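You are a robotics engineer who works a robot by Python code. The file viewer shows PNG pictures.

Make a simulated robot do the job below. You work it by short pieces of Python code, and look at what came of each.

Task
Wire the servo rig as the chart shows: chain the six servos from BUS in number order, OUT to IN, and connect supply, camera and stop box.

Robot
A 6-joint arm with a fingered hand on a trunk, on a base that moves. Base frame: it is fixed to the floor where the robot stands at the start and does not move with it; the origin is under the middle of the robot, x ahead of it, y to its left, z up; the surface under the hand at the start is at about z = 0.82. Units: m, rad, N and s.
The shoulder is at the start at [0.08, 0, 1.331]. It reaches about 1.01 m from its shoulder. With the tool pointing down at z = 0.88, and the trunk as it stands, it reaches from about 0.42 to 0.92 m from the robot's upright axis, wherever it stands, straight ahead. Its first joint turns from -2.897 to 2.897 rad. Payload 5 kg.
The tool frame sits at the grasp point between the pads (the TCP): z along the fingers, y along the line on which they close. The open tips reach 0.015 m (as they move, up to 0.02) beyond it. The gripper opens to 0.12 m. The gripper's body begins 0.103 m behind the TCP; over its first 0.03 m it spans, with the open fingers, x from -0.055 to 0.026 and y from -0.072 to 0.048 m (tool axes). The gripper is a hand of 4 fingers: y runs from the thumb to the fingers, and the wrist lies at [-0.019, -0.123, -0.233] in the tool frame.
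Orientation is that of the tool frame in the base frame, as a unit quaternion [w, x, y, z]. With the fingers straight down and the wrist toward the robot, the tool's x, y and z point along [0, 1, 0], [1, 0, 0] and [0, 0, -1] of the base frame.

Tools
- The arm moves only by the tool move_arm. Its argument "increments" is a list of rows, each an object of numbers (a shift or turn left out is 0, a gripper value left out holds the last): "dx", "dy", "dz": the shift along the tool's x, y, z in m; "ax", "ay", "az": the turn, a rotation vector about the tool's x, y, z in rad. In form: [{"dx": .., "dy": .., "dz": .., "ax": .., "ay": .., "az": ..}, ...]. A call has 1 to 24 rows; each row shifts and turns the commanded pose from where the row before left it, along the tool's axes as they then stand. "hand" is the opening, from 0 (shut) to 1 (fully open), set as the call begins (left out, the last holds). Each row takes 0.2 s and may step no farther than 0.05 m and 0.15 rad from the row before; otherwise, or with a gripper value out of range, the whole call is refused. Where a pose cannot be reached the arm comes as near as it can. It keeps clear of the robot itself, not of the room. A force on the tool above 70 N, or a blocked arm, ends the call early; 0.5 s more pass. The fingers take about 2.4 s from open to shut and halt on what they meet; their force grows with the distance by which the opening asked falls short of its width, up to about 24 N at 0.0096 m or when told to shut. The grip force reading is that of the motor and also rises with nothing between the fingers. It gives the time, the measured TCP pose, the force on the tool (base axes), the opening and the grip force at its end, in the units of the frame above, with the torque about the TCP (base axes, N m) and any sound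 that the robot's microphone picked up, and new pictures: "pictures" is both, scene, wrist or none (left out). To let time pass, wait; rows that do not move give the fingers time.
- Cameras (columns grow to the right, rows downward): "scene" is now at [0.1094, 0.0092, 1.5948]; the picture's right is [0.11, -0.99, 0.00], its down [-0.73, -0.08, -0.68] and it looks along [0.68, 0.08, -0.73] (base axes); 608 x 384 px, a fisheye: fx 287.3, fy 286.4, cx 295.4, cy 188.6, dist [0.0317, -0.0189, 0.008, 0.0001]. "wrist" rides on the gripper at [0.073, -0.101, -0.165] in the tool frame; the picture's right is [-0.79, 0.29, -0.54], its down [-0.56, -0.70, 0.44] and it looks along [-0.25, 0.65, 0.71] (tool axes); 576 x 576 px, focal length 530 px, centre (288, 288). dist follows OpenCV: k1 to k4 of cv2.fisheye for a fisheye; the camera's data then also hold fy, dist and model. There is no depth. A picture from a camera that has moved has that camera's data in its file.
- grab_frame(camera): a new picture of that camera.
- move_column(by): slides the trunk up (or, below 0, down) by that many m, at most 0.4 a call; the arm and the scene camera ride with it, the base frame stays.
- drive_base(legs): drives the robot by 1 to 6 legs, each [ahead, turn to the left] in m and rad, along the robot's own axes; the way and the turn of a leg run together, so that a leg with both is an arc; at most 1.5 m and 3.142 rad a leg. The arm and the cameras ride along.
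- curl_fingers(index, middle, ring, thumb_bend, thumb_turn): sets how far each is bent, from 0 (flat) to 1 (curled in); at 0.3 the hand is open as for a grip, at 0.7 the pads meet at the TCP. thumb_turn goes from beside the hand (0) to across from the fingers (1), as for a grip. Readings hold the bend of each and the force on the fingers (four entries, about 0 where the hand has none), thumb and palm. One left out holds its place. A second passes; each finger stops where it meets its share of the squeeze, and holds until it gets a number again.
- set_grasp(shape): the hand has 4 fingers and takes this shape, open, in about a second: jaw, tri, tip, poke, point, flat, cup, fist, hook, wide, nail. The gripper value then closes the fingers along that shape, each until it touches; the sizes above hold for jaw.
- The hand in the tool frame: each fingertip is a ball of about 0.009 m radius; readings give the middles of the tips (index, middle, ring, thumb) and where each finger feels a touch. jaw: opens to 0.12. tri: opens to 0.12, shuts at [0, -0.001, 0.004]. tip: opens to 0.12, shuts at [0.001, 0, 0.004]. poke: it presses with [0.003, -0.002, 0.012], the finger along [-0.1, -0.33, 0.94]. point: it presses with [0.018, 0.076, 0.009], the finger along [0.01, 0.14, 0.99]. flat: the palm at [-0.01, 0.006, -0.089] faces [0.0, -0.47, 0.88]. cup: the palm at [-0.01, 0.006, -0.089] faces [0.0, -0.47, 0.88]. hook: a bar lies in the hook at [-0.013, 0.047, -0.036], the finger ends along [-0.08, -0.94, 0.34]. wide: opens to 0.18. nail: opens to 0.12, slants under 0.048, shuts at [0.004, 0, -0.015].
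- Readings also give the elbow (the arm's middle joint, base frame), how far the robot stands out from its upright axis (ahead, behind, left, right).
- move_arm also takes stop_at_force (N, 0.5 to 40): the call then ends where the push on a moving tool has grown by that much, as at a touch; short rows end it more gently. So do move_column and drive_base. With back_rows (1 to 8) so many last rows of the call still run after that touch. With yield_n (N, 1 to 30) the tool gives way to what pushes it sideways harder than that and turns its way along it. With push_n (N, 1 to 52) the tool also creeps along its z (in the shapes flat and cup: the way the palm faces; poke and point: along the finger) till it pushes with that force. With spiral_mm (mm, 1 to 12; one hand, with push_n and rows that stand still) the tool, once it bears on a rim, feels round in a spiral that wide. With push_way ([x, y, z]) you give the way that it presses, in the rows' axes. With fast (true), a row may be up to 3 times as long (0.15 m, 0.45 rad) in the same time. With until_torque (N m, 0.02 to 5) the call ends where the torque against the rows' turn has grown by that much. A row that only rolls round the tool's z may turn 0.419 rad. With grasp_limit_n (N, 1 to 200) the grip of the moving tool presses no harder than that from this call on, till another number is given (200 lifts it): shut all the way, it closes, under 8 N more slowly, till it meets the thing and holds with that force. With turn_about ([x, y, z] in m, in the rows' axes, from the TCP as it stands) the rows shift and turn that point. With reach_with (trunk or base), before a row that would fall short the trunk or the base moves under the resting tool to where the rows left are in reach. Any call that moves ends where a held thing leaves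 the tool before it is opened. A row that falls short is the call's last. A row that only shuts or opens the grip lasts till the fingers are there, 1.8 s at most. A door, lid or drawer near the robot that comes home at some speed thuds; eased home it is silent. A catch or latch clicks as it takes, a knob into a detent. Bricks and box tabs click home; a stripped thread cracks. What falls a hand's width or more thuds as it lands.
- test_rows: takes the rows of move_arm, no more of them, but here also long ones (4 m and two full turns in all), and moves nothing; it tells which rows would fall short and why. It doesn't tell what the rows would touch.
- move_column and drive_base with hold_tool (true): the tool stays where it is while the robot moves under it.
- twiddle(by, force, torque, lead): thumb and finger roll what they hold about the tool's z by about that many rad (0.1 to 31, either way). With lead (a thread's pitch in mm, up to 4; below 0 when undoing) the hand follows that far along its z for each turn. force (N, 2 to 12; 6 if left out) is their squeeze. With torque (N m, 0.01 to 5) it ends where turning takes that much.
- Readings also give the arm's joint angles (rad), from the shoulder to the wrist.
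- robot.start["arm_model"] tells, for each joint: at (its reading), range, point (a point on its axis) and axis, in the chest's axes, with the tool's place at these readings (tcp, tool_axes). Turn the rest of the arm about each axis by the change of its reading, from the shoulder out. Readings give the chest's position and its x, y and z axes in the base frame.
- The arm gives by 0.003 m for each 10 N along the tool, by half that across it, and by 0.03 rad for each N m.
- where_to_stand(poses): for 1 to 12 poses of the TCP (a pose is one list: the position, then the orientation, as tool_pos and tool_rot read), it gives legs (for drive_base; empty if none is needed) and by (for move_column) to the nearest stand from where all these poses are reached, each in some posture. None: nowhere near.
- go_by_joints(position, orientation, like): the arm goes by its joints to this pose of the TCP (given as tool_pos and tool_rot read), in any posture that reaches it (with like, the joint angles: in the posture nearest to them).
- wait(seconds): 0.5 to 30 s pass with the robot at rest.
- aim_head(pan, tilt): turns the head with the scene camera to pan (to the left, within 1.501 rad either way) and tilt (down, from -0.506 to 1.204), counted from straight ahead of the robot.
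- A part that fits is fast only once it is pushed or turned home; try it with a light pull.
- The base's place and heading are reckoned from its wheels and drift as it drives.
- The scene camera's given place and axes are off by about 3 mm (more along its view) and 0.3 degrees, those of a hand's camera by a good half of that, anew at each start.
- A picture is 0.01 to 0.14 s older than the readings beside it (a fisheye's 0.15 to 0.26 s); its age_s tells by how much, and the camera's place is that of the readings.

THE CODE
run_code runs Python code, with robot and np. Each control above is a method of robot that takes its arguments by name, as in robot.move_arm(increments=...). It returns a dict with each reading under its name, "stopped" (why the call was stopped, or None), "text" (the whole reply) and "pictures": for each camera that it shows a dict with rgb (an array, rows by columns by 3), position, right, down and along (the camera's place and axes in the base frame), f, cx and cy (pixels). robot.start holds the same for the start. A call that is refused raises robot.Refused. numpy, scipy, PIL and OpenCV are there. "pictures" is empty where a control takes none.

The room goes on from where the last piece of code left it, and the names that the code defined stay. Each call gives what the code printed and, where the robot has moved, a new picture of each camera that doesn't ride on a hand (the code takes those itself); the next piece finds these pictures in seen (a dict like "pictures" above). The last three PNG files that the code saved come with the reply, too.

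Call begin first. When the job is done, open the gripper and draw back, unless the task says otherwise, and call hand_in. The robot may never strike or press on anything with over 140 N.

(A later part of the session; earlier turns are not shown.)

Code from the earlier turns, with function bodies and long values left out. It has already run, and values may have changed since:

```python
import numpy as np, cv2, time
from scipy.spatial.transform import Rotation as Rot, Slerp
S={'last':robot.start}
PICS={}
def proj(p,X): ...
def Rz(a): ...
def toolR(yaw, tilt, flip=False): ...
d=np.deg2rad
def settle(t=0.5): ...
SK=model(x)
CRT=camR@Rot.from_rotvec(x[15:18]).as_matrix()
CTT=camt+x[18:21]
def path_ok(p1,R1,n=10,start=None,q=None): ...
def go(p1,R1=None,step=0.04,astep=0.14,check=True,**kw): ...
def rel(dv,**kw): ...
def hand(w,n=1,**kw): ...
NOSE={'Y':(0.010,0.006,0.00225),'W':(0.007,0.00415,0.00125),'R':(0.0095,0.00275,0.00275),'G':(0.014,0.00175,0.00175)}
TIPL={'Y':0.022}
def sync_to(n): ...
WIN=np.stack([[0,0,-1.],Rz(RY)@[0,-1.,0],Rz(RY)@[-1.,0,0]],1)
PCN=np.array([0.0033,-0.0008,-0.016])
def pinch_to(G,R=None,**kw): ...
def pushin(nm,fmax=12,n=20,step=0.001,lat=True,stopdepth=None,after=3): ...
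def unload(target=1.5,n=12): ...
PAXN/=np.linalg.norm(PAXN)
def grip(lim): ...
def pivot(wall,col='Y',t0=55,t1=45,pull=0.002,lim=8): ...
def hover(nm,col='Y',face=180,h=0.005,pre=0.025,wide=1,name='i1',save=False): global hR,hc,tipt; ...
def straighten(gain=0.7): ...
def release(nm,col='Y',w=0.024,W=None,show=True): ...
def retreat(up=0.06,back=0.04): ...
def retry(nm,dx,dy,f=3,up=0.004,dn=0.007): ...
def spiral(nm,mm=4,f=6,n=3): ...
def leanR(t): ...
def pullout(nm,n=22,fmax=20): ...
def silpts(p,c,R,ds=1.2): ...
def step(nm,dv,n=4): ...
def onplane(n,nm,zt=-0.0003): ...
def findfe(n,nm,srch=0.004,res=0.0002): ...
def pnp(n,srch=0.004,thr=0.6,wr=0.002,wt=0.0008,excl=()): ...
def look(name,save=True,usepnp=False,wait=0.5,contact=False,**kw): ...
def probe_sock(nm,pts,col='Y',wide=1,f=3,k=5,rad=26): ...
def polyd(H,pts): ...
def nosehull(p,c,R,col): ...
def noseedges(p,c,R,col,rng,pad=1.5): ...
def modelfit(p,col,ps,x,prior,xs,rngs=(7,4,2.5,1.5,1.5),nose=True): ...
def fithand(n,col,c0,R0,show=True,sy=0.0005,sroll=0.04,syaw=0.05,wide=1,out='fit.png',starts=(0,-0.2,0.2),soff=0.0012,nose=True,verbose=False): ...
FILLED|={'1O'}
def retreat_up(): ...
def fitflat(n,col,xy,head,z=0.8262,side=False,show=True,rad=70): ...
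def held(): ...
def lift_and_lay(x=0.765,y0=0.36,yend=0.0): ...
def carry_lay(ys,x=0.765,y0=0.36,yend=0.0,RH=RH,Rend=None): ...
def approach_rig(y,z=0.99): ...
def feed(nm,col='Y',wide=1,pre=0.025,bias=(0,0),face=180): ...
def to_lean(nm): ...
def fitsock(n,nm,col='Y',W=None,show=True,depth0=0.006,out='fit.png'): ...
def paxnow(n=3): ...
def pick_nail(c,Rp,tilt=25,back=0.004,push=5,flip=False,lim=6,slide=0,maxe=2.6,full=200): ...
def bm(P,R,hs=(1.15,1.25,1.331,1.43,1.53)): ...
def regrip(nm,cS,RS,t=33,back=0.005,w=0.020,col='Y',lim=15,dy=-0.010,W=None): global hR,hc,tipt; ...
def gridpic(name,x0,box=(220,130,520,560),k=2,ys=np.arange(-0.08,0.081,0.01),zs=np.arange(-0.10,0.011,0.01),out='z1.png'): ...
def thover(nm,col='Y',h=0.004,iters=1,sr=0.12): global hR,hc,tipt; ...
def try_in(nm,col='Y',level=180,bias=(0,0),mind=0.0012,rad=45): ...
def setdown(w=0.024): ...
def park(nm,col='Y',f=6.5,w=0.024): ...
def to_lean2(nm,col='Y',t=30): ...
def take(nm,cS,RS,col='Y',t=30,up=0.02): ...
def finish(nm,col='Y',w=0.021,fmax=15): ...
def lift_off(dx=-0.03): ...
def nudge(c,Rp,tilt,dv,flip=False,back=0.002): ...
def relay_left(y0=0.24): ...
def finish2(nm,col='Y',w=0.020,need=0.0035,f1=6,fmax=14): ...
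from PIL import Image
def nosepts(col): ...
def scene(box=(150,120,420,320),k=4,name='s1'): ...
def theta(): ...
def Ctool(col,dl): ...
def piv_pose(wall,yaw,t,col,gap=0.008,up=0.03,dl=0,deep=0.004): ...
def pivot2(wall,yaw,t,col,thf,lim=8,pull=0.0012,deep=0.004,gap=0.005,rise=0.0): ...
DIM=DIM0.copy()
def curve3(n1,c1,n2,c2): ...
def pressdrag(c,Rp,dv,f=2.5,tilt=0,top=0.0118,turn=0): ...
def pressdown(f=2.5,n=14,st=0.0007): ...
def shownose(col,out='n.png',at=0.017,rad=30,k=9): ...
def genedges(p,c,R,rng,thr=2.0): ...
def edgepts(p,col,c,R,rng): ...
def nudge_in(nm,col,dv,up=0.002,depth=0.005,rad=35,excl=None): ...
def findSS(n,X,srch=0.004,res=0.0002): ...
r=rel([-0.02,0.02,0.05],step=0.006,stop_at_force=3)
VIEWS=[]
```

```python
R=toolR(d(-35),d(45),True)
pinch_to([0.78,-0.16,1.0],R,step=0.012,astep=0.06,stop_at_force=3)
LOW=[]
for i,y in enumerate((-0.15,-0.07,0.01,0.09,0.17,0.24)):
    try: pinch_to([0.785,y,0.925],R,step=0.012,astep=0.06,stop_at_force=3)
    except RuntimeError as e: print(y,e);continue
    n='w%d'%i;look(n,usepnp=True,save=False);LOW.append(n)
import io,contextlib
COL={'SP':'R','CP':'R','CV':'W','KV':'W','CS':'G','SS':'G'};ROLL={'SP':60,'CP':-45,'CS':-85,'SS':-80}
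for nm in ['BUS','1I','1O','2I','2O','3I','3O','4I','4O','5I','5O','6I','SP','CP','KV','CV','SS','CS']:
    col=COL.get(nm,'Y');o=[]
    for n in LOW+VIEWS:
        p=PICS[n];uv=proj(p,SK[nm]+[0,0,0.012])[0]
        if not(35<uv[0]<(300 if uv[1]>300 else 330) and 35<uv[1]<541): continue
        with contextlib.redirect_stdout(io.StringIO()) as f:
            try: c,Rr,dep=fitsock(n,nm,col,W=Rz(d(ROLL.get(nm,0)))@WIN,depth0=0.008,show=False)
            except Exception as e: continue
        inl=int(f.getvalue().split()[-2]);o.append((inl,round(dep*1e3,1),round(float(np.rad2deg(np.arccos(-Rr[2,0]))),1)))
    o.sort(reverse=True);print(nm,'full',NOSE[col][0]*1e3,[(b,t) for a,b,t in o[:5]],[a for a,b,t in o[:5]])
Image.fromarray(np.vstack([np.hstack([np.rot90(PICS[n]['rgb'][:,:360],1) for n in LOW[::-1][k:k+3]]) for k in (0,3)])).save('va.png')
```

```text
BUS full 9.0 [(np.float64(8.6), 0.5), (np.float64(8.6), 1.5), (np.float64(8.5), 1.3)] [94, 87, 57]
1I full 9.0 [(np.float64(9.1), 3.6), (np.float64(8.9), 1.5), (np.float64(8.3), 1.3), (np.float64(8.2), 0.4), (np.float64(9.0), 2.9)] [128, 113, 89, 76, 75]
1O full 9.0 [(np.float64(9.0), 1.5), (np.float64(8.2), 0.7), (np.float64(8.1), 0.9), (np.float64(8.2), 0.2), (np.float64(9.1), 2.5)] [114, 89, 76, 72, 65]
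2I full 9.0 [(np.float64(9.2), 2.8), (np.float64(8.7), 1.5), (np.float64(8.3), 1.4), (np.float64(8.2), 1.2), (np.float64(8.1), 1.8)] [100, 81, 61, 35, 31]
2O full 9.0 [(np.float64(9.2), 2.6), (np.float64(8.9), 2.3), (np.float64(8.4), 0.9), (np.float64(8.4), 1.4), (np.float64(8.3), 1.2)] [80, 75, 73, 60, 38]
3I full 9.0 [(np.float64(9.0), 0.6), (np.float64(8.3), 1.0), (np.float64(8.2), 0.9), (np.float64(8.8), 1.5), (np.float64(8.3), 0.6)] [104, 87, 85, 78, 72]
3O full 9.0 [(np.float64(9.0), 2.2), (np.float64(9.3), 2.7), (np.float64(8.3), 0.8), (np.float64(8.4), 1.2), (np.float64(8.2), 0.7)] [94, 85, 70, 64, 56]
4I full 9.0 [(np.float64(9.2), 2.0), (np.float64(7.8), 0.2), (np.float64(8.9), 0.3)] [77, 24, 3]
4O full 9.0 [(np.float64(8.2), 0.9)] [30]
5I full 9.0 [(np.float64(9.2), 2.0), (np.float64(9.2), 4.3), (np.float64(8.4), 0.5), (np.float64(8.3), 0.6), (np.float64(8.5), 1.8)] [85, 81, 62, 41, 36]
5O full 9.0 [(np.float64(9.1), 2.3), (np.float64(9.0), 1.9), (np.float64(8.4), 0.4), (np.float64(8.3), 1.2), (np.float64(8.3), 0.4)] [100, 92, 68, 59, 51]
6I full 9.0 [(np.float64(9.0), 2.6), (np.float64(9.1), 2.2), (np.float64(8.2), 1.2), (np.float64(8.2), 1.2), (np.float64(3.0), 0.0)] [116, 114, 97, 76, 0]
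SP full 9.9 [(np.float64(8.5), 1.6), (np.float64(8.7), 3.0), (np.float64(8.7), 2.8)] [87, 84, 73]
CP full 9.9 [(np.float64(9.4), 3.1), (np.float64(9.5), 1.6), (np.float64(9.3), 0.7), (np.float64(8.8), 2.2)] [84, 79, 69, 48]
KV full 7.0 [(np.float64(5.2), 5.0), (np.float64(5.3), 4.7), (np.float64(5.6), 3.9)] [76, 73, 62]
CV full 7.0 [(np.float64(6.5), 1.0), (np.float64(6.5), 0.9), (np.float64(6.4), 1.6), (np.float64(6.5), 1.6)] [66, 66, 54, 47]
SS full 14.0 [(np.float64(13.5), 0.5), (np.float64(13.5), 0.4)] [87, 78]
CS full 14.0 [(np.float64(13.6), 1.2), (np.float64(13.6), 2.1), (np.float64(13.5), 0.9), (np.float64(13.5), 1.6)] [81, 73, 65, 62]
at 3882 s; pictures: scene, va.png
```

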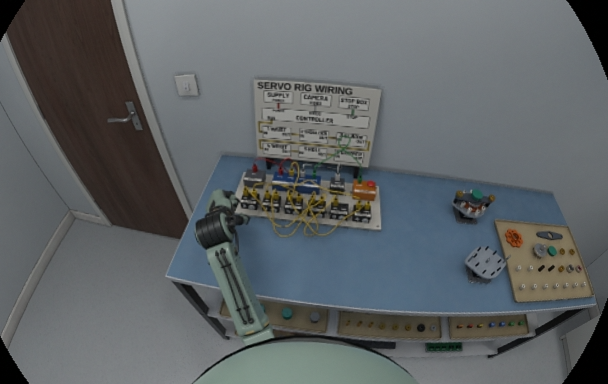

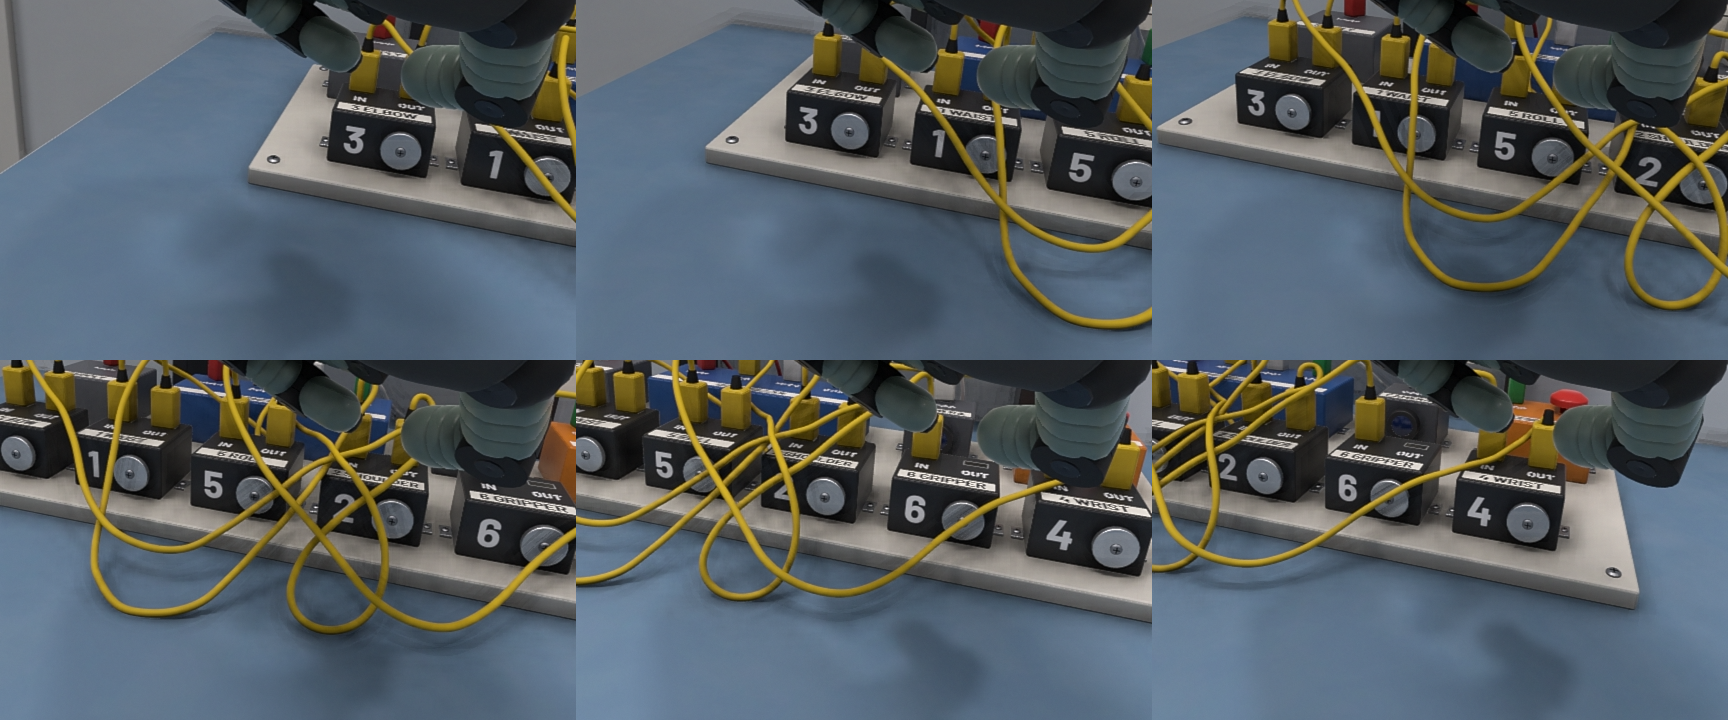

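```python
import inspect
print(SK)
print(DIM, TIPL, NOSE, PCN, PAXN)
r=robot.grab_frame(camera='scene')
from PIL import Image
Image.fromarray(r['pictures']['scene']['rgb']).resize((1216,768),Image.LANCZOS).save('scene_now.png')
r=robot.grab_frame(camera='wrist')
Image.fromarray(r['pictures']['wrist']['rgb']).save('wrist_now.png')
```

```text
{'3I': array([0.9099, 0.2475, 0.8662]), '3O': array([0.9085, 0.2175, 0.8662]), '1I': array([0.9063, 0.1716, 0.8662]), '1O': array([0.9049, 0.1416, 0.8662]), '5I': array([0.9028, 0.0956, 0.8662]), '5O': array([0.9014, 0.0656, 0.8662]), '2I': array([0.8992, 0.0197, 0.8662]), '2O': array([ 0.8978, -0.0103,  0.8662]), '6I': array([ 0.8956, -0.0563,  0.8662]), '6O': array([ 0.8942, -0.0863,  0.8662]), '4I': array([ 0.8921, -0.1323,  0.8662]), '4O': array([ 0.8907, -0.1623,  0.8662]), 'SP': array([1.0206, 0.2373, 0.8722]), 'CP': array([1.0162, 0.1423, 0.8722]), 'BUS': array([1.0143, 0.1024, 0.8722]), 'CV': array([1.0124, 0.0624, 0.8722]), 'CS': array([1.0105, 0.0224, 0.8722]), 'KV': array([ 1.0066, -0.0625,  0.8722]), 'SS': array([ 1.0029, -0.1405,  0.8722])}
[0.0126 0.0078 0.0059] {'Y': 0.0215, 'R': 0.0225, 'G': 0.0266, 'W': 0.0196} {'Y': (0.009, 0.006, 0.00225), 'W': (0.007, 0.00415, 0.00125), 'R': (0.0099, 0.00275, 0.00275), 'G': (0.014, 0.00175, 0.00175)} [ 0.0033 -0.0008 -0.016 ] [0.0647 0.9961 0.0598]
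at 3882 s; pictures: scene_now.png, wrist_now.png
```

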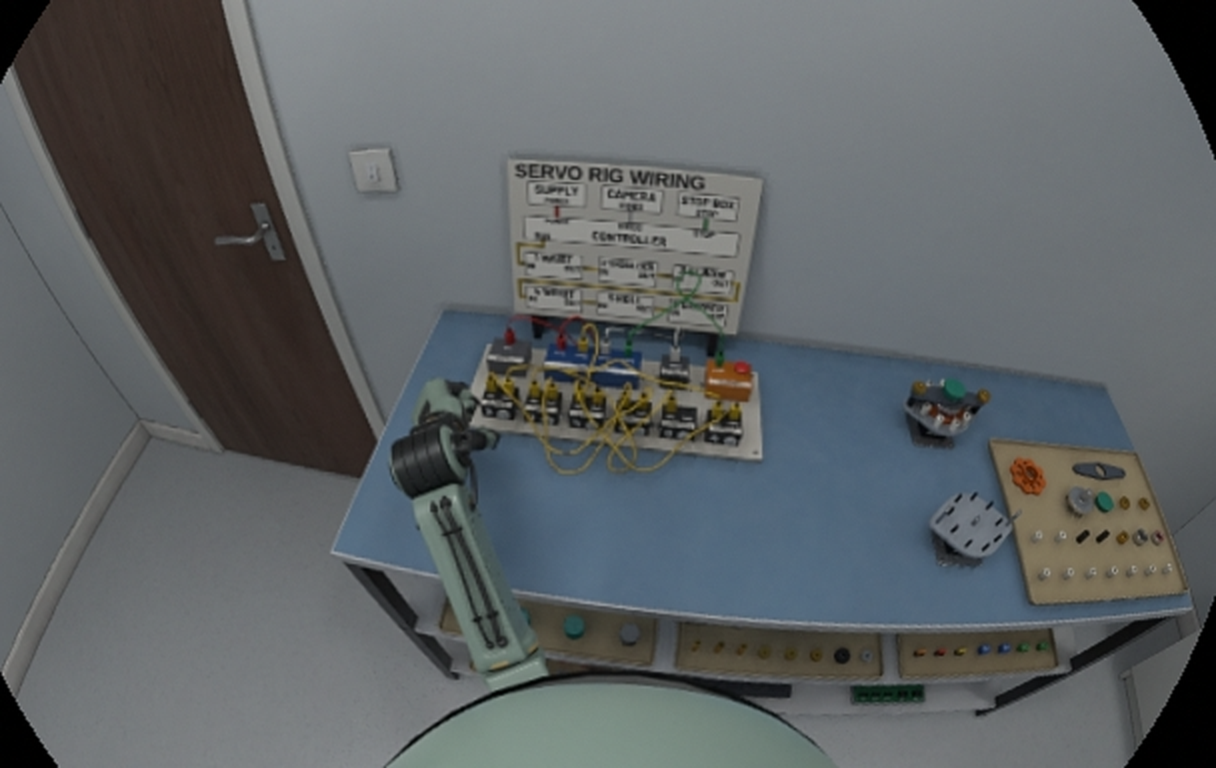

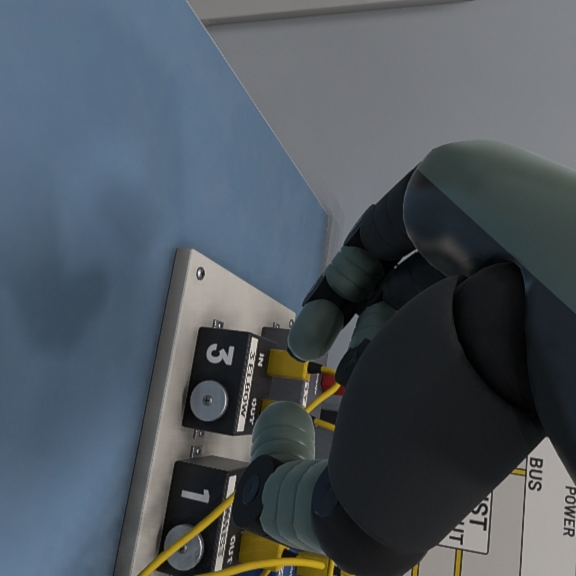

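```python
names=list(PICS.keys())
print(len(names),names[-40:])
def prj(p,X):
    v=np.array(X)-np.array(p['position']);z=v@np.array(p['along'])
    return np.array([p['cx']+p['f']*(v@np.array(p['right']))/z,p['cy']+p['f']*(v@np.array(p['down']))/z]),z
for n in names[-25:]:
    p=PICS[n]
    if 'tool' not in p: continue
    s=n+' cam '+str(np.round(p['position'],3))
    for nm in ('KV','CV','SP','CP'):
        uv,z=prj(p,SK[nm])
        if z>0 and (uv>10).all() and (uv<566).all(): s+=' %s(%d,%d,%.2f)'%(nm,uv[0],uv[1],z)
    print(s)
print(CRT,CTT)
```

```text
88 ['p5', 'h1', '_h', 's', 'h2', 'i1', 'i2', 'v1', 'v2', 'v3', 'v4', 'v5', 'g1', 'g2', 'g3', 'i3', 'i4', 'i5', 'i6', 'h0', 'h3', 'r1', 'q', 'w', 'b3', 'a3', 'a4', 'o1', 'o2', 'o3', 'q1', 'q2', 'q3', 'g4', 'v0', 'w1', 'w2', 'w3', 'w4', 'w5']
i3 cam [ 0.723 -0.186  0.908] KV(278,455,0.30) CV(310,295,0.38) SP(335,163,0.50) CP(323,226,0.44)
i4 cam [0.81  0.271 1.022] KV(457,425,0.38) CV(370,317,0.32) SP(171,74,0.24) CP(294,224,0.28)
i5 cam [0.85  0.011 0.937] CV(209,486,0.17) SP(333,177,0.28) CP(282,305,0.22)
i6 cam [0.849 0.005 0.927] CV(223,491,0.17) SP(313,178,0.29) CP(276,307,0.22)
h0 cam [0.695 0.287 1.006]
h3 cam [0.788 0.154 1.013] SP(287,510,0.26)
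r1 cam [0.9   0.172 0.996] KV(240,503,0.26) CV(119,325,0.19)
q cam [0.809 0.268 1.024] KV(453,421,0.38) CV(365,313,0.32) SP(167,69,0.24) CP(289,220,0.28)
w cam [0.888 0.311 0.95 ]
b3 cam [0.791 0.247 1.197] SP(208,438,0.38)
a3 cam [0.581 0.313 1.007] SP(536,249,0.42)
a4 cam [0.581 0.313 0.987] SP(560,239,0.41)
o1 cam [ 0.743 -0.054  1.167] KV(193,416,0.38) CV(182,249,0.41) SP(170,52,0.45) CP(176,154,0.43)
o2 cam [0.647 0.033 1.094] KV(324,115,0.41) CV(175,25,0.38)
o3 cam [0.639 0.024 1.084] KV(320,92,0.41)
q1 cam [ 0.863 -0.016  1.032] CV(287,482,0.22) SP(368,219,0.33) CP(332,334,0.27)
q2 cam [ 0.86  -0.116  1.096] KV(167,541,0.24) CV(256,332,0.32) SP(325,171,0.44) CP(293,247,0.37)
q3 cam [ 0.806 -0.003  1.146] KV(195,504,0.31) CV(161,301,0.34) SP(121,62,0.37) CP(142,186,0.36)
g4 cam [0.9   0.082 1.085] KV(136,418,0.26)
v0 cam [0.717 0.223 1.064] SP(182,338,0.35) CP(158,488,0.33)
w1 cam [ 0.598 -0.065  0.981] KV(318,368,0.42) CV(339,218,0.44) SP(364,33,0.47) CP(351,130,0.46)
w2 cam [0.599 0.014 0.981] KV(306,471,0.40) CV(327,310,0.43) SP(354,114,0.46) CP(340,217,0.44)
w3 cam [0.599 0.094 0.981] CV(315,411,0.42) SP(343,202,0.45) CP(328,312,0.43)
w4 cam [0.599 0.175 0.98 ] CV(303,518,0.40) SP(333,295,0.44) CP(317,412,0.42)
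w5 cam [0.598 0.246 0.981] SP(321,382,0.43) CP(305,505,0.41)
[[-0.7905 -0.5586 -0.2511]
 [ 0.2878 -0.7008  0.6528]
 [-0.5406  0.4438  0.7147]] [ 0.0739 -0.1035 -0.1659]
at 3882 s; pictures: none, as the robot has not moved
```

```python
def upzoom(n,X,half=0.02,out=400):
    p=PICS[n];C=np.array(p['position']);a=np.array(X)-C;D=np.linalg.norm(a);a/=D
    rt=np.cross(a,[0,0,1]);rt/=np.linalg.norm(rt);dn=np.cross(a,rt)
    u=np.linspace(-half,half,out);U,V=np.meshgrid(u,u)
    P=a*D+U[...,None]*rt+V[...,None]*dn
    z=P@np.array(p['along']);mx=p['cx']+p['f']*(P@np.array(p['right']))/z;my=p['cy']+p['f']*(P@np.array(p['down']))/z
    im=cv2.remap(p['rgb'],mx.astype(np.float32),my.astype(np.float32),cv2.INTER_CUBIC)
    return (255*(im/255.)**0.75).astype(np.uint8)
up=np.array([0,0,0.008])
Image.fromarray(np.vstack([np.hstack([upzoom(n,SK[k]+up) for n in ('w1','w2','i3')]) for k in ('KV','CV')])).save('z1.png')
Image.fromarray(np.vstack([np.hstack([upzoom(n,SK[k]+up) for n in ('w3','w4','w5')]) for k in ('SP','CP')])).save('z2.png')
```

```text
at 3882 s; pictures: z1.png, z2.png
```

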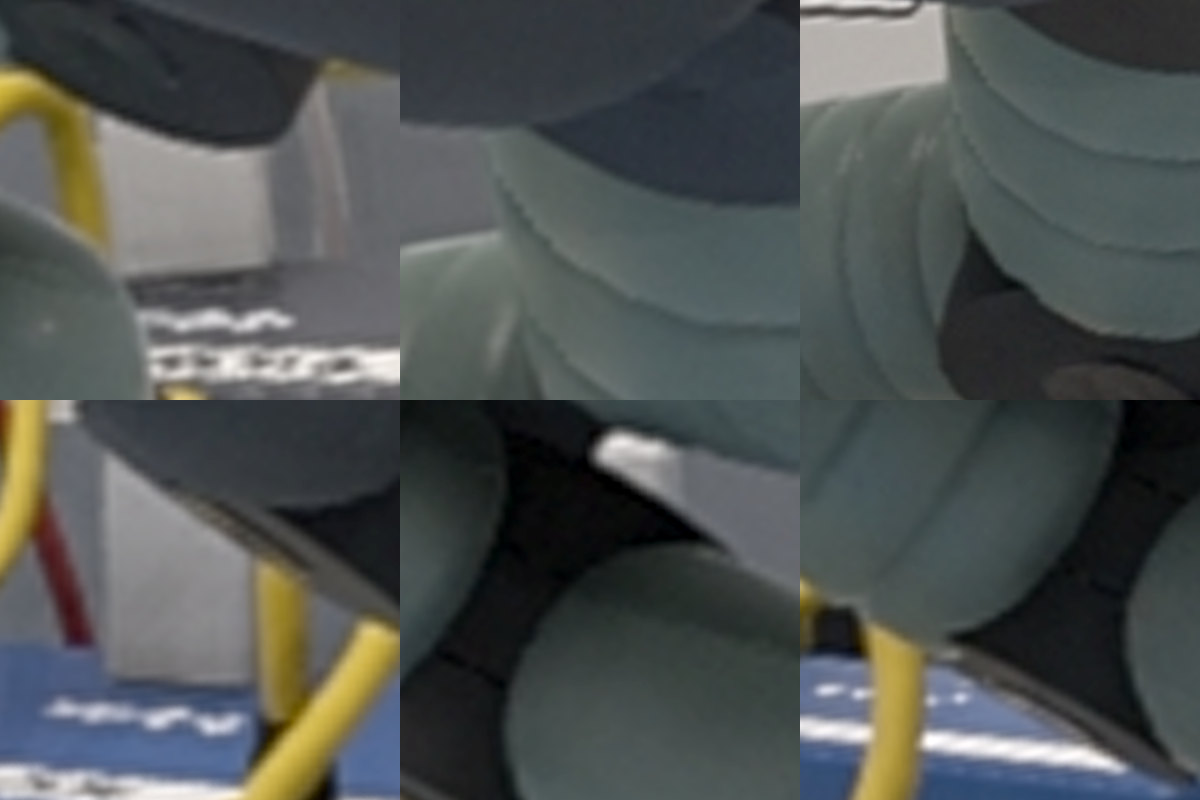

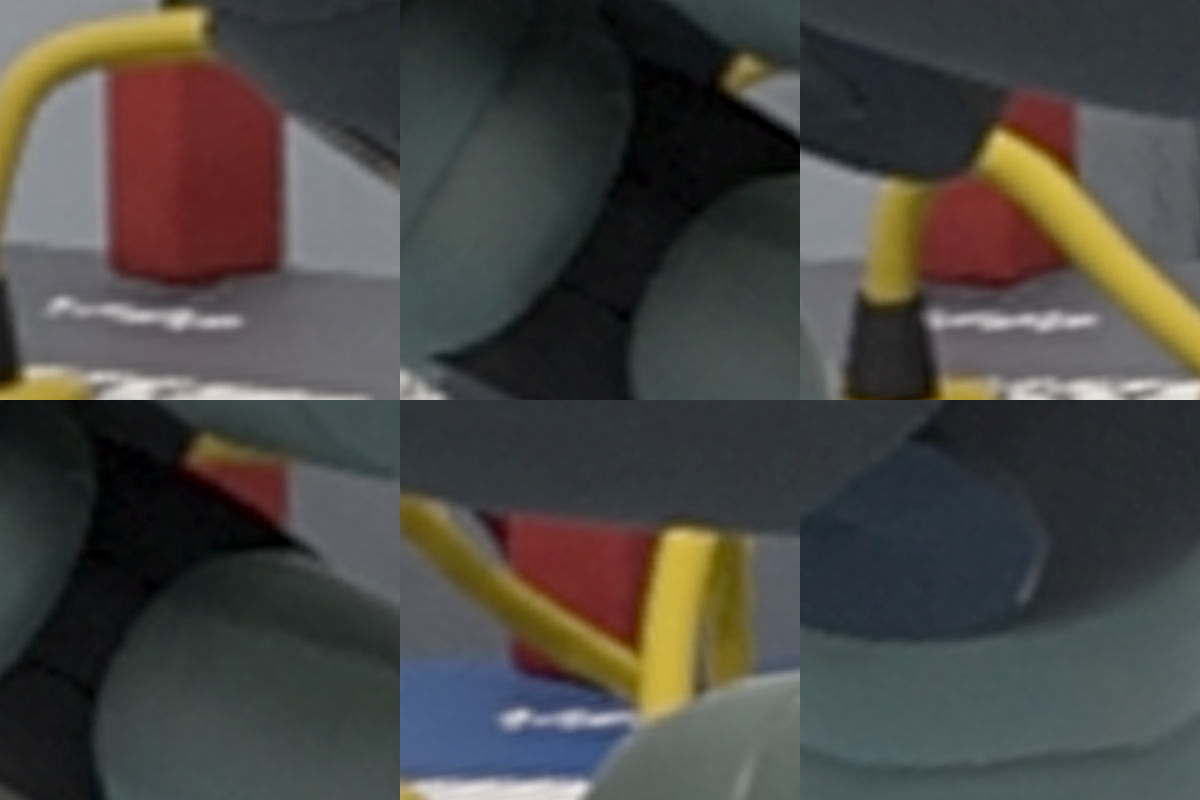

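```python
def campose(C,X,uv,roll):
    C=np.array(C,float);a=np.array(X)-C;a/=np.linalg.norm(a)
    b=CRT@np.array([(uv[0]-288)/530,(uv[1]-288)/530,1.]);b/=np.linalg.norm(b)   # line of sight in the tool frame
    t=-CTT-( -CTT@b)*b;t/=np.linalg.norm(t)                                       # toward the TCP, across the line of sight
    upv=np.array([0,0,1.])-a[2]*a;upv/=np.linalg.norm(upv)
    upv=Rot.from_rotvec(a*roll).apply(upv)
    R=np.stack([a,upv,np.cross(a,upv)],1)@np.stack([b,t,np.cross(b,t)],1).T
    return C-R@CTT,R
HB=np.array([[x,y,z] for x in(-0.06,0.029) for y in (-0.08,0.077) for z in (-0.155,-0.06)]+[[0,0,0.005],[-0.04,0.03,0],[-0.019,-0.123,-0.233]])
for nm,Cs in (('KV',[(0.80,-0.22,0.93),(0.86,-0.28,0.925),(0.78,-0.08,0.95),(0.92,-0.33,0.92)]),('SP',[(0.85,0.40,0.92),(0.80,0.30,0.93),(0.95,0.47,0.91)])):
  for C in Cs:
    for uv in ((150,250),(200,130),(100,400)):
      for roll in (-60,-30,0,30,60):
        P,R=campose(C,SK[nm]+up,uv,np.radians(roll))
        pts=P+HB@R.T
        if P[2]<0.985: continue
        ok=path_ok(P,R)
        print(nm,C,uv,roll,'P',np.round(P,3),'z',np.round(R[:,2],2),'minz',pts[:,2].min().round(3),'maxx',pts[:,0].max().round(3),'wrist',np.round(pts[-1],2),ok[0],round(ok[1],2))
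```

```text
KV (0.8, -0.22, 0.93) (200, 130) 0 P [ 0.958 -0.1    0.997] z [ 0.93 -0.04  0.36] minz 0.88 maxx 0.962 wrist [ 0.71 -0.18  0.99] False 0.9
KV (0.86, -0.28, 0.925) (200, 130) 0 P [ 0.97  -0.117  0.996] z [0.89 0.25 0.37] minz 0.878 maxx 0.974 wrist [ 0.76 -0.28  0.98] False 0.8
KV (0.78, -0.08, 0.95) (200, 130) 0 P [ 0.984 -0.064  0.995] z [ 0.8  -0.54  0.28] minz 0.885 maxx 1.007 wrist [0.73 0.   1.01] True 0.59
KV (0.92, -0.33, 0.92) (200, 130) 0 P [ 0.98  -0.145  0.996] z [0.78 0.48 0.39] minz 0.877 maxx 0.984 wrist [ 0.82 -0.36  0.98] False 0.7
SP (0.85, 0.4, 0.92) (200, 130) 0 P [0.992 0.264 0.991] z [ 0.1  -0.92  0.37] minz 0.873 maxx 1.082 wrist [0.87 0.5  0.98] False 0.8
SP (0.8, 0.3, 0.93) (200, 130) 0 P [0.992 0.245 0.992] z [ 0.53 -0.77  0.34] minz 0.877 maxx 1.038 wrist [0.78 0.4  0.99] True 0.49
SP (0.95, 0.47, 0.91) (200, 130) 0 P [1.006 0.285 0.99 ] z [-0.37 -0.83  0.41] minz 0.869 maxx 1.154 wrist [1.02 0.55 0.97] False 0.6
at 3882 s; pictures: none, as the robot has not moved
```

```python
HP=np.array([[0,0,0.0],[-0.04,0.02,-0.005],[0.008,0.05,-0.03],[-0.04,0.05,-0.03],[0.01,0.045,-0.09],[-0.045,0.045,-0.09],[0,-0.04,-0.04],[0.01,-0.065,-0.09],[-0.045,-0.06,-0.12],[0.02,0.03,-0.14],[-0.05,0.03,-0.14],[-0.019,-0.123,-0.233],CTT])
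def clear(P,R):
    q=P+HP@R.T
    dx=np.maximum(0.86-q[:,0],0);dy=np.maximum(np.maximum(-0.22-q[:,1],q[:,1]-0.29),0);dz=np.maximum(q[:,2]-0.945,0)
    return np.sqrt(dx**2+dy**2+dz**2).min(),q[:,2].min()
for nm,Cs in (('KV',[(0.66,-0.06,0.94),(0.68,-0.22,0.93),(0.72,-0.30,0.93),(0.85,-0.42,0.925),(0.68,0.0,0.95)]),('SP',[(0.68,0.26,0.93),(0.70,0.36,0.93),(0.78,0.46,0.93)])):
  for C in Cs:
    for uv in ((200,200),(250,130),(160,380)):
      for roll in (-90,-60,-30,0,30,60,90):
        P,R=campose(C,SK[nm]+up,uv,np.radians(roll))
        c,mz=clear(P,R)
        if c<0.025 or mz<0.915: continue
        ok=path_ok(P,R)
        if ok[0]: print(nm,C,uv,roll,'P',np.round(P,3),'z',np.round(R[:,2],2),'x',np.round(R[:,0],2),'clear',c.round(3),'minz',mz.round(3),round(ok[1],2))
```

```text
SP (0.7, 0.36, 0.93) (200, 200) 0 P [0.889 0.288 0.983] z [ 0.49 -0.84  0.25] x [-0.33 -0.44 -0.84] clear 0.036 minz 0.916 0.65
SP (0.78, 0.46, 0.93) (160, 380) 0 P [0.933 0.318 0.946] z [ 0.36 -0.83 -0.43] x [ 0.05  0.47 -0.88] clear 0.028 minz 0.93 0.61
at 3882 s; pictures: none, as the robot has not moved
```

```python
def clear2(P,R):
    q=P+HP@R.T;dy=np.maximum(np.maximum(-0.21-q[:,1],q[:,1]-0.29),0)
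    d1=np.sqrt(np.maximum(0.87-q[:,0],0)**2+dy**2+np.maximum(q[:,2]-0.94,0)**2)
    d2=np.sqrt(np.maximum(0.77-q[:,0],0)**2+dy**2+np.maximum(q[:,2]-0.87,0)**2)
    return min(d1.min(),d2.min()),q[:,2].min(),q[-2,2]
out=[]
for C in [(0.64,-0.06,0.95),(0.67,-0.06,0.96),(0.68,-0.20,0.95),(0.72,-0.28,0.945),(0.80,-0.36,0.94),(0.88,-0.40,0.93),(0.68,0.05,0.96)]:
    for uv in ((200,200),(230,130),(160,380),(150,280),(200,480)):
      for roll in (-120,-90,-60,-30,0,30,60,90,120):
        P,R=campose(C,SK['KV']+up,uv,np.radians(roll))
        c,mz,wz=clear2(P,R)
        if c<0.03 or mz<0.90 or wz<0.93: continue
        ok=path_ok(P,R)
        if ok[0]: print(C,uv,roll,'P',np.round(P,3),'z',np.round(R[:,2],2),'x',np.round(R[:,0],2),'clear',c.round(3),'minz',mz.round(3),'wz',wz.round(3),round(ok[1],2))
```

```text
(0.64, -0.06, 0.95) (200, 200) 30 P [ 0.842 -0.102  0.983] z [ 0.69 -0.71 -0.13] x [-0.21 -0.03 -0.98] clear 0.034 minz 0.95 wz 1.053 0.44
(0.64, -0.06, 0.95) (200, 200) 60 P [ 0.836 -0.132  0.954] z [ 0.63 -0.62 -0.47] x [-0.19  0.47 -0.86] clear 0.034 minz 0.95 wz 1.058 0.43
(0.64, -0.06, 0.95) (230, 130) 0 P [ 0.839 -0.061  1.015] z [ 0.7  -0.59  0.41] x [-0.14 -0.67 -0.72] clear 0.034 minz 0.926 wz 1.001 0.51
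(0.64, -0.06, 0.95) (230, 130) 30 P [ 0.836 -0.112  1.001] z [ 0.63 -0.78  0.05] x [-0.18 -0.22 -0.96] clear 0.042 minz 0.95 wz 1.041 0.45
(0.64, -0.06, 0.95) (230, 130) 60 P [ 0.829 -0.149  0.965] z [ 0.55 -0.76 -0.35] x [-0.17  0.3  -0.94] clear 0.035 minz 0.95 wz 1.06 0.43
(0.64, -0.06, 0.95) (150, 280) 0 P [ 0.847 -0.061  0.979] z [ 0.81 -0.57 -0.1 ] x [-0.22 -0.14 -0.97] clear 0.032 minz 0.95 wz 1.051 0.44
(0.64, -0.06, 0.95) (150, 280) 30 P [ 0.845 -0.095  0.97 ] z [ 0.76 -0.52 -0.39] x [-0.21  0.37 -0.9 ] clear 0.039 minz 0.95 wz 1.057 0.43
(0.64, -0.06, 0.95) (150, 280) 60 P [ 0.84  -0.12   0.946] z [ 0.72 -0.33 -0.61] x [-0.14  0.79 -0.6 ] clear 0.03 minz 0.946 wz 1.037 0.44
(0.67, -0.06, 0.96) (200, 200) 30 P [ 0.873 -0.102  0.984] z [ 0.69 -0.71 -0.16] x [-0.26 -0.03 -0.97] clear 0.031 minz 0.96 wz 1.064 0.49
(0.67, -0.06, 0.96) (230, 130) 30 P [ 0.868 -0.112  1.003] z [ 0.63 -0.78  0.03] x [-0.23 -0.21 -0.95] clear 0.039 minz 0.96 wz 1.053 0.5
(0.67, -0.06, 0.96) (150, 280) 30 P [ 0.876 -0.095  0.971] z [ 0.74 -0.52 -0.42] x [-0.25  0.38 -0.89] clear 0.031 minz 0.96 wz 1.069 0.47
(0.68, -0.2, 0.95) (230, 130) 30 P [ 0.881 -0.17   1.   ] z [ 0.88 -0.47  0.05] x [-0.09 -0.27 -0.96] clear 0.037 minz 0.95 wz 1.041 0.44
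(0.72, -0.28, 0.945) (230, 130) 30 P [ 0.906 -0.202  0.998] z [ 0.97 -0.23  0.06] x [-0.01 -0.28 -0.96] clear 0.035 minz 0.945 wz 1.035 0.11
(0.68, 0.05, 0.96) (200, 200) 30 P [ 0.859 -0.055  0.985] z [ 0.43 -0.89 -0.16] x [-0.25  0.05 -0.97] clear 0.032 minz 0.96 wz 1.064 0.55
(0.68, 0.05, 0.96) (200, 200) 60 P [ 0.843 -0.081  0.956] z [ 0.38 -0.78 -0.5 ] x [-0.06  0.52 -0.85] clear 0.031 minz 0.956 wz 1.07 0.51
(0.68, 0.05, 0.96) (230, 130) 30 P [ 0.851 -0.062  1.004] z [ 0.35 -0.94  0.03] x [-0.28 -0.13 -0.95] clear 0.04 minz 0.96 wz 1.052 0.56
(0.68, 0.05, 0.96) (230, 130) 60 P [ 0.831 -0.094  0.968] z [ 0.27 -0.89 -0.37] x [-0.1   0.35 -0.93] clear 0.032 minz 0.96 wz 1.071 0.52
(0.68, 0.05, 0.96) (150, 280) 30 P [ 0.864 -0.049  0.972] z [ 0.54 -0.73 -0.42] x [-0.11  0.43 -0.9 ] clear 0.033 minz 0.96 wz 1.068 0.51
at 3882 s; pictures: none, as the robot has not moved
```

```python
rel([-0.01,0,0.07],step=0.02)
P,R=campose((0.70,0.34,0.94),SK['SP']+up,(215,170),np.radians(10));print(np.round(P,3),clear2(P,R))
go(P+[-0.04,0,0.02],R,step=0.025,astep=0.1);go(P,R,step=0.015)
look('x1',usepnp=True)
P,R=campose((0.67,-0.06,0.96),SK['KV']+up,(230,130),np.radians(30))
rel([-0.04,0,0.04],step=0.02)
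go(P+[-0.03,0,0.03],R,step=0.03,astep=0.1);go(P,R,step=0.015)
look('x2',usepnp=True)
Image.fromarray(np.vstack([np.hstack([upzoom('x1',SK[k]+up*1.5,0.025,500) for k in ('SP','CP')]),np.hstack([upzoom('x2',SK[k]+up*1.5,0.025,500) for k in ('KV','CV')])])).save('z1.png')
```

```text
[0.887 0.264 0.993] (np.float64(0.022487690430212433), np.float64(0.932870319518998), np.float64(1.0152584293386344))
at 3893 s; pictures: scene, x1.png, x2.png, z1.png
```

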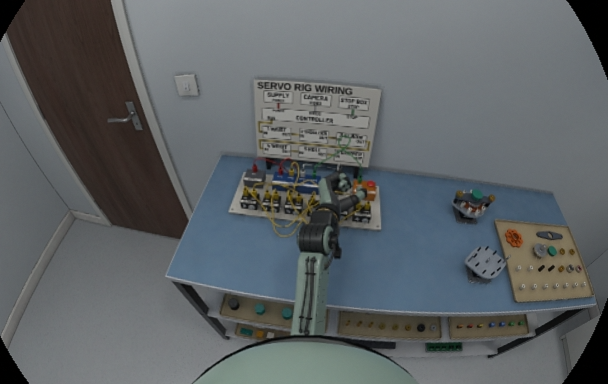

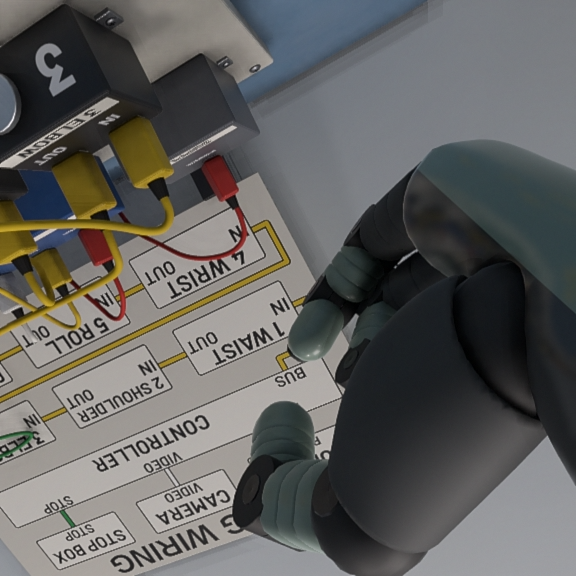

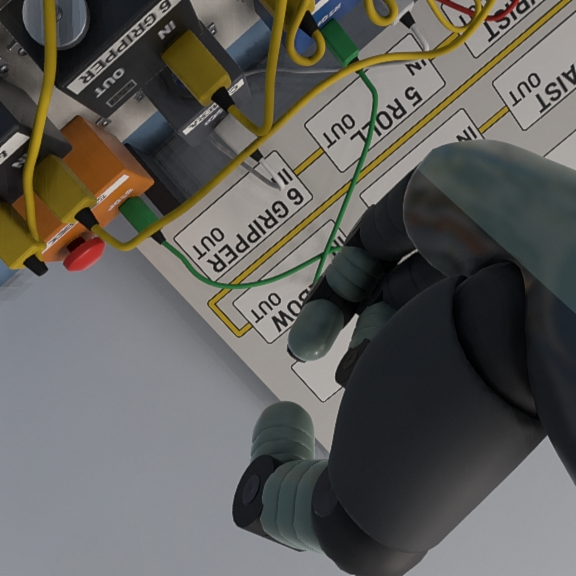

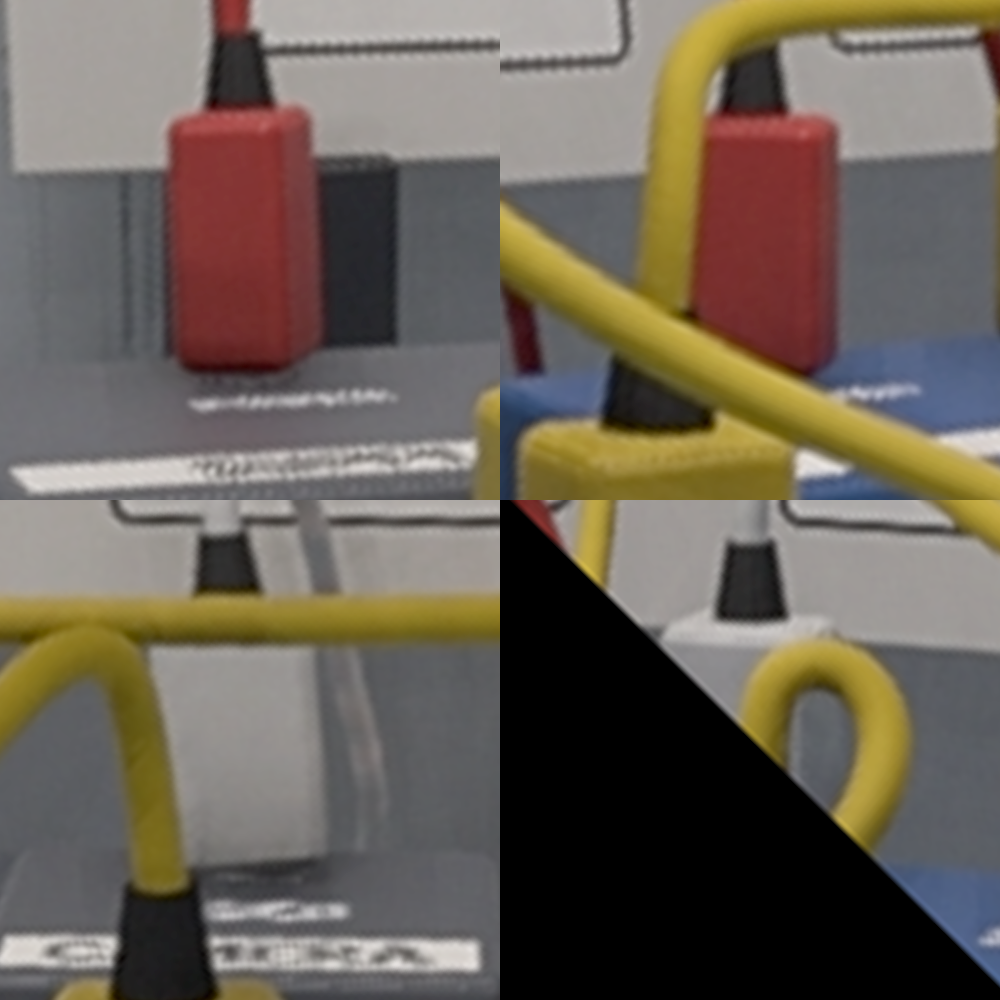

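```python
for i,(C,uv,roll) in enumerate([((0.68,-0.2,0.95),(230,130),30),((0.73,-0.28,0.95),(230,130),25)]):
    P,R=campose(C,SK['KV']+up,uv,np.radians(roll));print(np.round(P,3),clear2(P,R),path_ok(P,R)[:2])
    go(P,R,step=0.02,astep=0.08)
    look('x%d'%(3+i),usepnp=True)
Image.fromarray(np.vstack([np.hstack([upzoom(n,SK[k]+up*1.5,0.025,500) for n in ('x3','x4')]) for k in ('KV','CV')])).save('z1.png')
```

```text
[ 0.881 -0.17   1.   ] (np.float64(0.036868918909070514), np.float64(0.9500000000000001), np.float64(1.041121465027404)) (True, np.float64(0.44771367317217914))
[ 0.912 -0.191  1.004] (np.float64(0.03624693356709774), np.float64(0.9500000000000001), np.float64(1.0357198601953486)) (True, np.float64(0.01086478859933937))
at 3897 s; pictures: scene, x3.png, x4.png, z1.png
```

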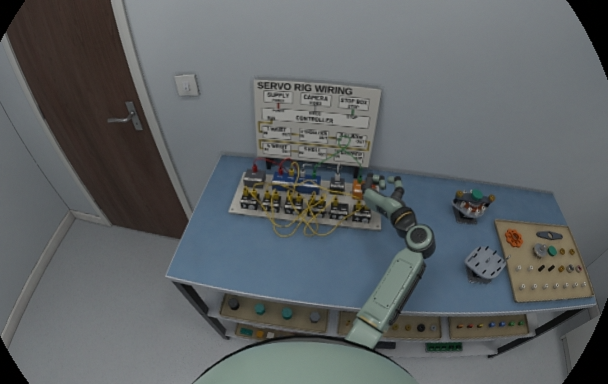

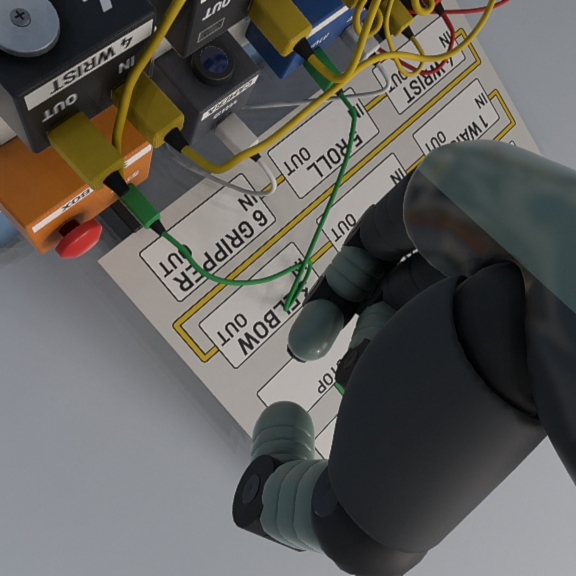

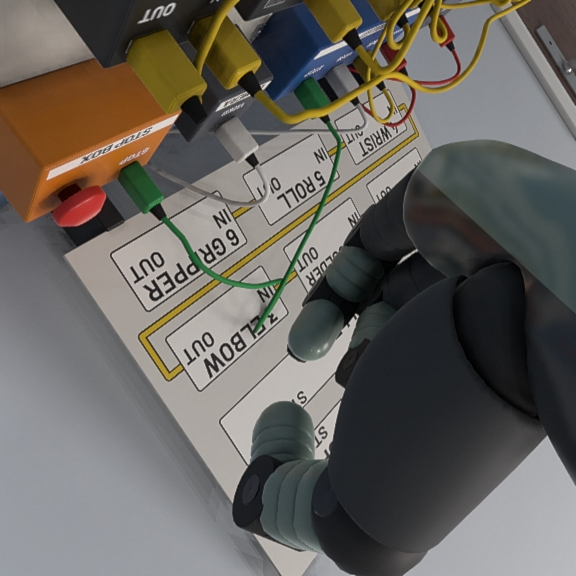

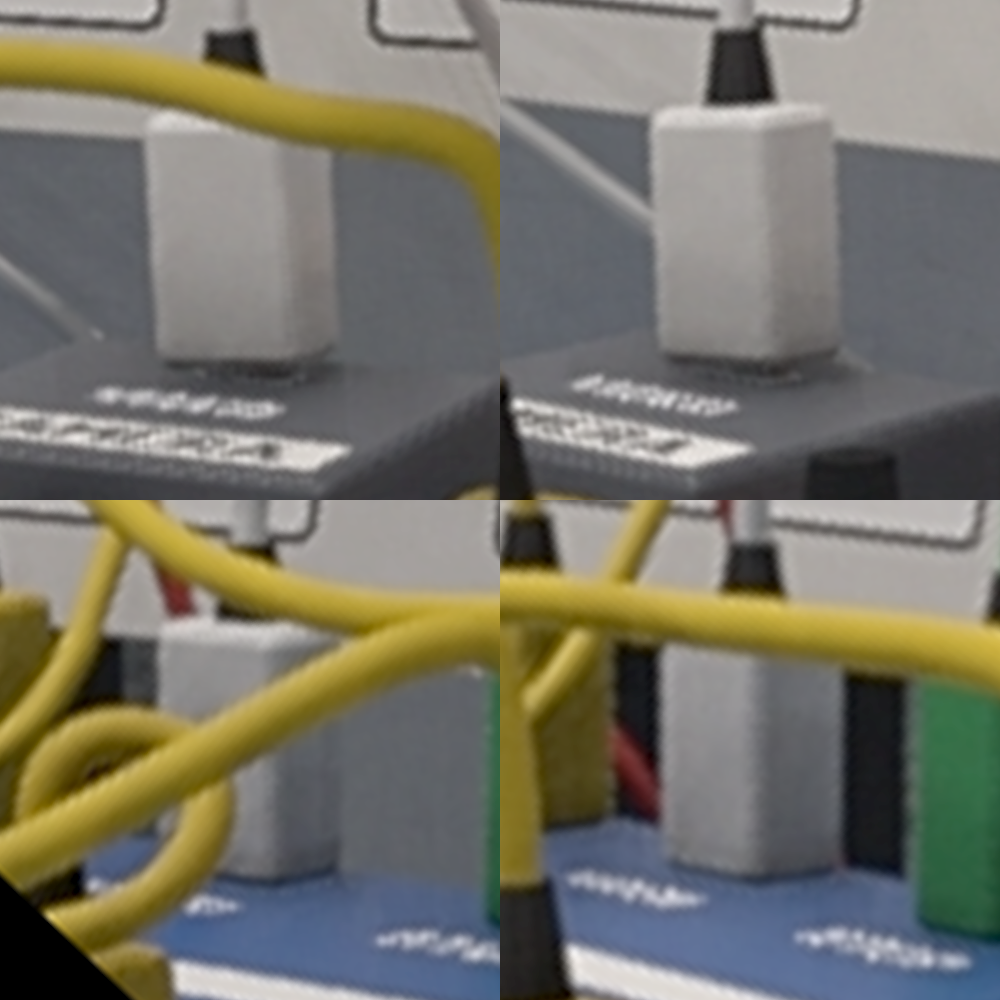

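```python
from scipy import ndimage as ndi
def colmask(n,c):
    h=cv2.cvtColor(PICS[n]['rgb'],cv2.COLOR_RGB2HSV)
    if c=='G': return (h[...,0]>55)&(h[...,0]<85)&(h[...,1]>110)&(h[...,2]>35)
    if c=='Y': return (h[...,0]>18)&(h[...,0]<32)&(h[...,1]>130)&(h[...,2]>50)
def carve(c,ns,lo,hi,res=0.002,tol=1.0):
    g=np.stack(np.meshgrid(*[np.arange(a,b,res) for a,b in zip(lo,hi)],indexing='ij'),-1).reshape(-1,3);ok=np.ones(len(g),bool)
    for n in ns:
        p=PICS[n];dt=ndi.distance_transform_edt(~colmask(n,c));v=g-np.array(p['position']);z=v@np.array(p['along'])
        u=np.round(p['cx']+p['f']*(v@np.array(p['right']))/z).astype(int);w=np.round(p['cy']+p['f']*(v@np.array(p['down']))/z).astype(int)
        ins=(u>=0)&(u<576)&(w>=0)&(w<576);ok&=ins;ok[ins]&=dt[w[ins],u[ins]]<=tol
    return g[ok]
GP=carve('G',['x2','x3','x4'],(0.94,-0.18,0.90),(1.11,0.05,1.06))
YP=carve('Y',['x2','x3','x4'],(0.86,-0.18,0.90),(0.98,0.02,0.97),tol=0)
for nm_,Q in (('G',GP),('Y',YP)):
    for y in np.arange(-0.16,0.04,0.015):
        q=Q[np.abs(Q[:,1]-y)<0.004]
        if len(q): print(nm_,round(y,3),len(q),'x',q[:,0].min().round(3),q[:,0].max().round(3),'z',q[:,2].min().round(3),q[:,2].max().round(3))
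for n in ('x2','x3','x4'):
    fitsock(n,'KV','W',out='fit_%s.png'%n)
```

```text
G -0.13 38 x 1.004 1.016 z 0.944 0.956
G -0.115 34 x 1.012 1.028 z 0.96 0.966
G -0.1 44 x 1.016 1.038 z 0.968 0.972
G -0.085 123 x 1.004 1.072 z 0.974 0.992
G -0.07 115 x 1.024 1.07 z 0.976 0.984
G -0.055 59 x 1.03 1.074 z 0.97 0.984
G -0.04 47 x 1.022 1.044 z 0.962 0.968
G -0.025 38 x 1.014 1.034 z 0.952 0.958
G -0.01 38 x 1.014 1.03 z 0.944 0.95
G 0.005 35 x 1.008 1.026 z 0.932 0.94
G 0.02 58 x 1.006 1.016 z 0.906 0.928
Y -0.13 27 x 0.888 0.892 z 0.9 0.914
Y -0.115 54 x 0.868 0.904 z 0.914 0.922
Y -0.1 114 x 0.86 0.918 z 0.912 0.924
Y -0.085 112 x 0.868 0.92 z 0.914 0.922
Y -0.07 126 x 0.876 0.932 z 0.912 0.922
Y -0.055 217 x 0.86 0.95 z 0.9 0.924
Y -0.04 231 x 0.86 0.964 z 0.904 0.922
Y -0.025 212 x 0.86 0.976 z 0.9 0.916
Y -0.01 249 x 0.878 0.978 z 0.9 0.916
Y 0.005 91 x 0.882 0.978 z 0.902 0.934
Y 0.02 38 x 0.89 0.934 z 0.9 0.936
in socket KV depth mm 5.1 axis [ 0.012 -0.074 -0.997] inl 53 81
in socket KV depth mm 5.0 axis [ 0.011 -0.061 -0.998] inl 72 83
in socket KV depth mm 5.2 axis [-0.042 -0.079 -0.996] inl 82 90
at 3897 s; pictures: fit_x2.png, fit_x3.png, fit_x4.png
```

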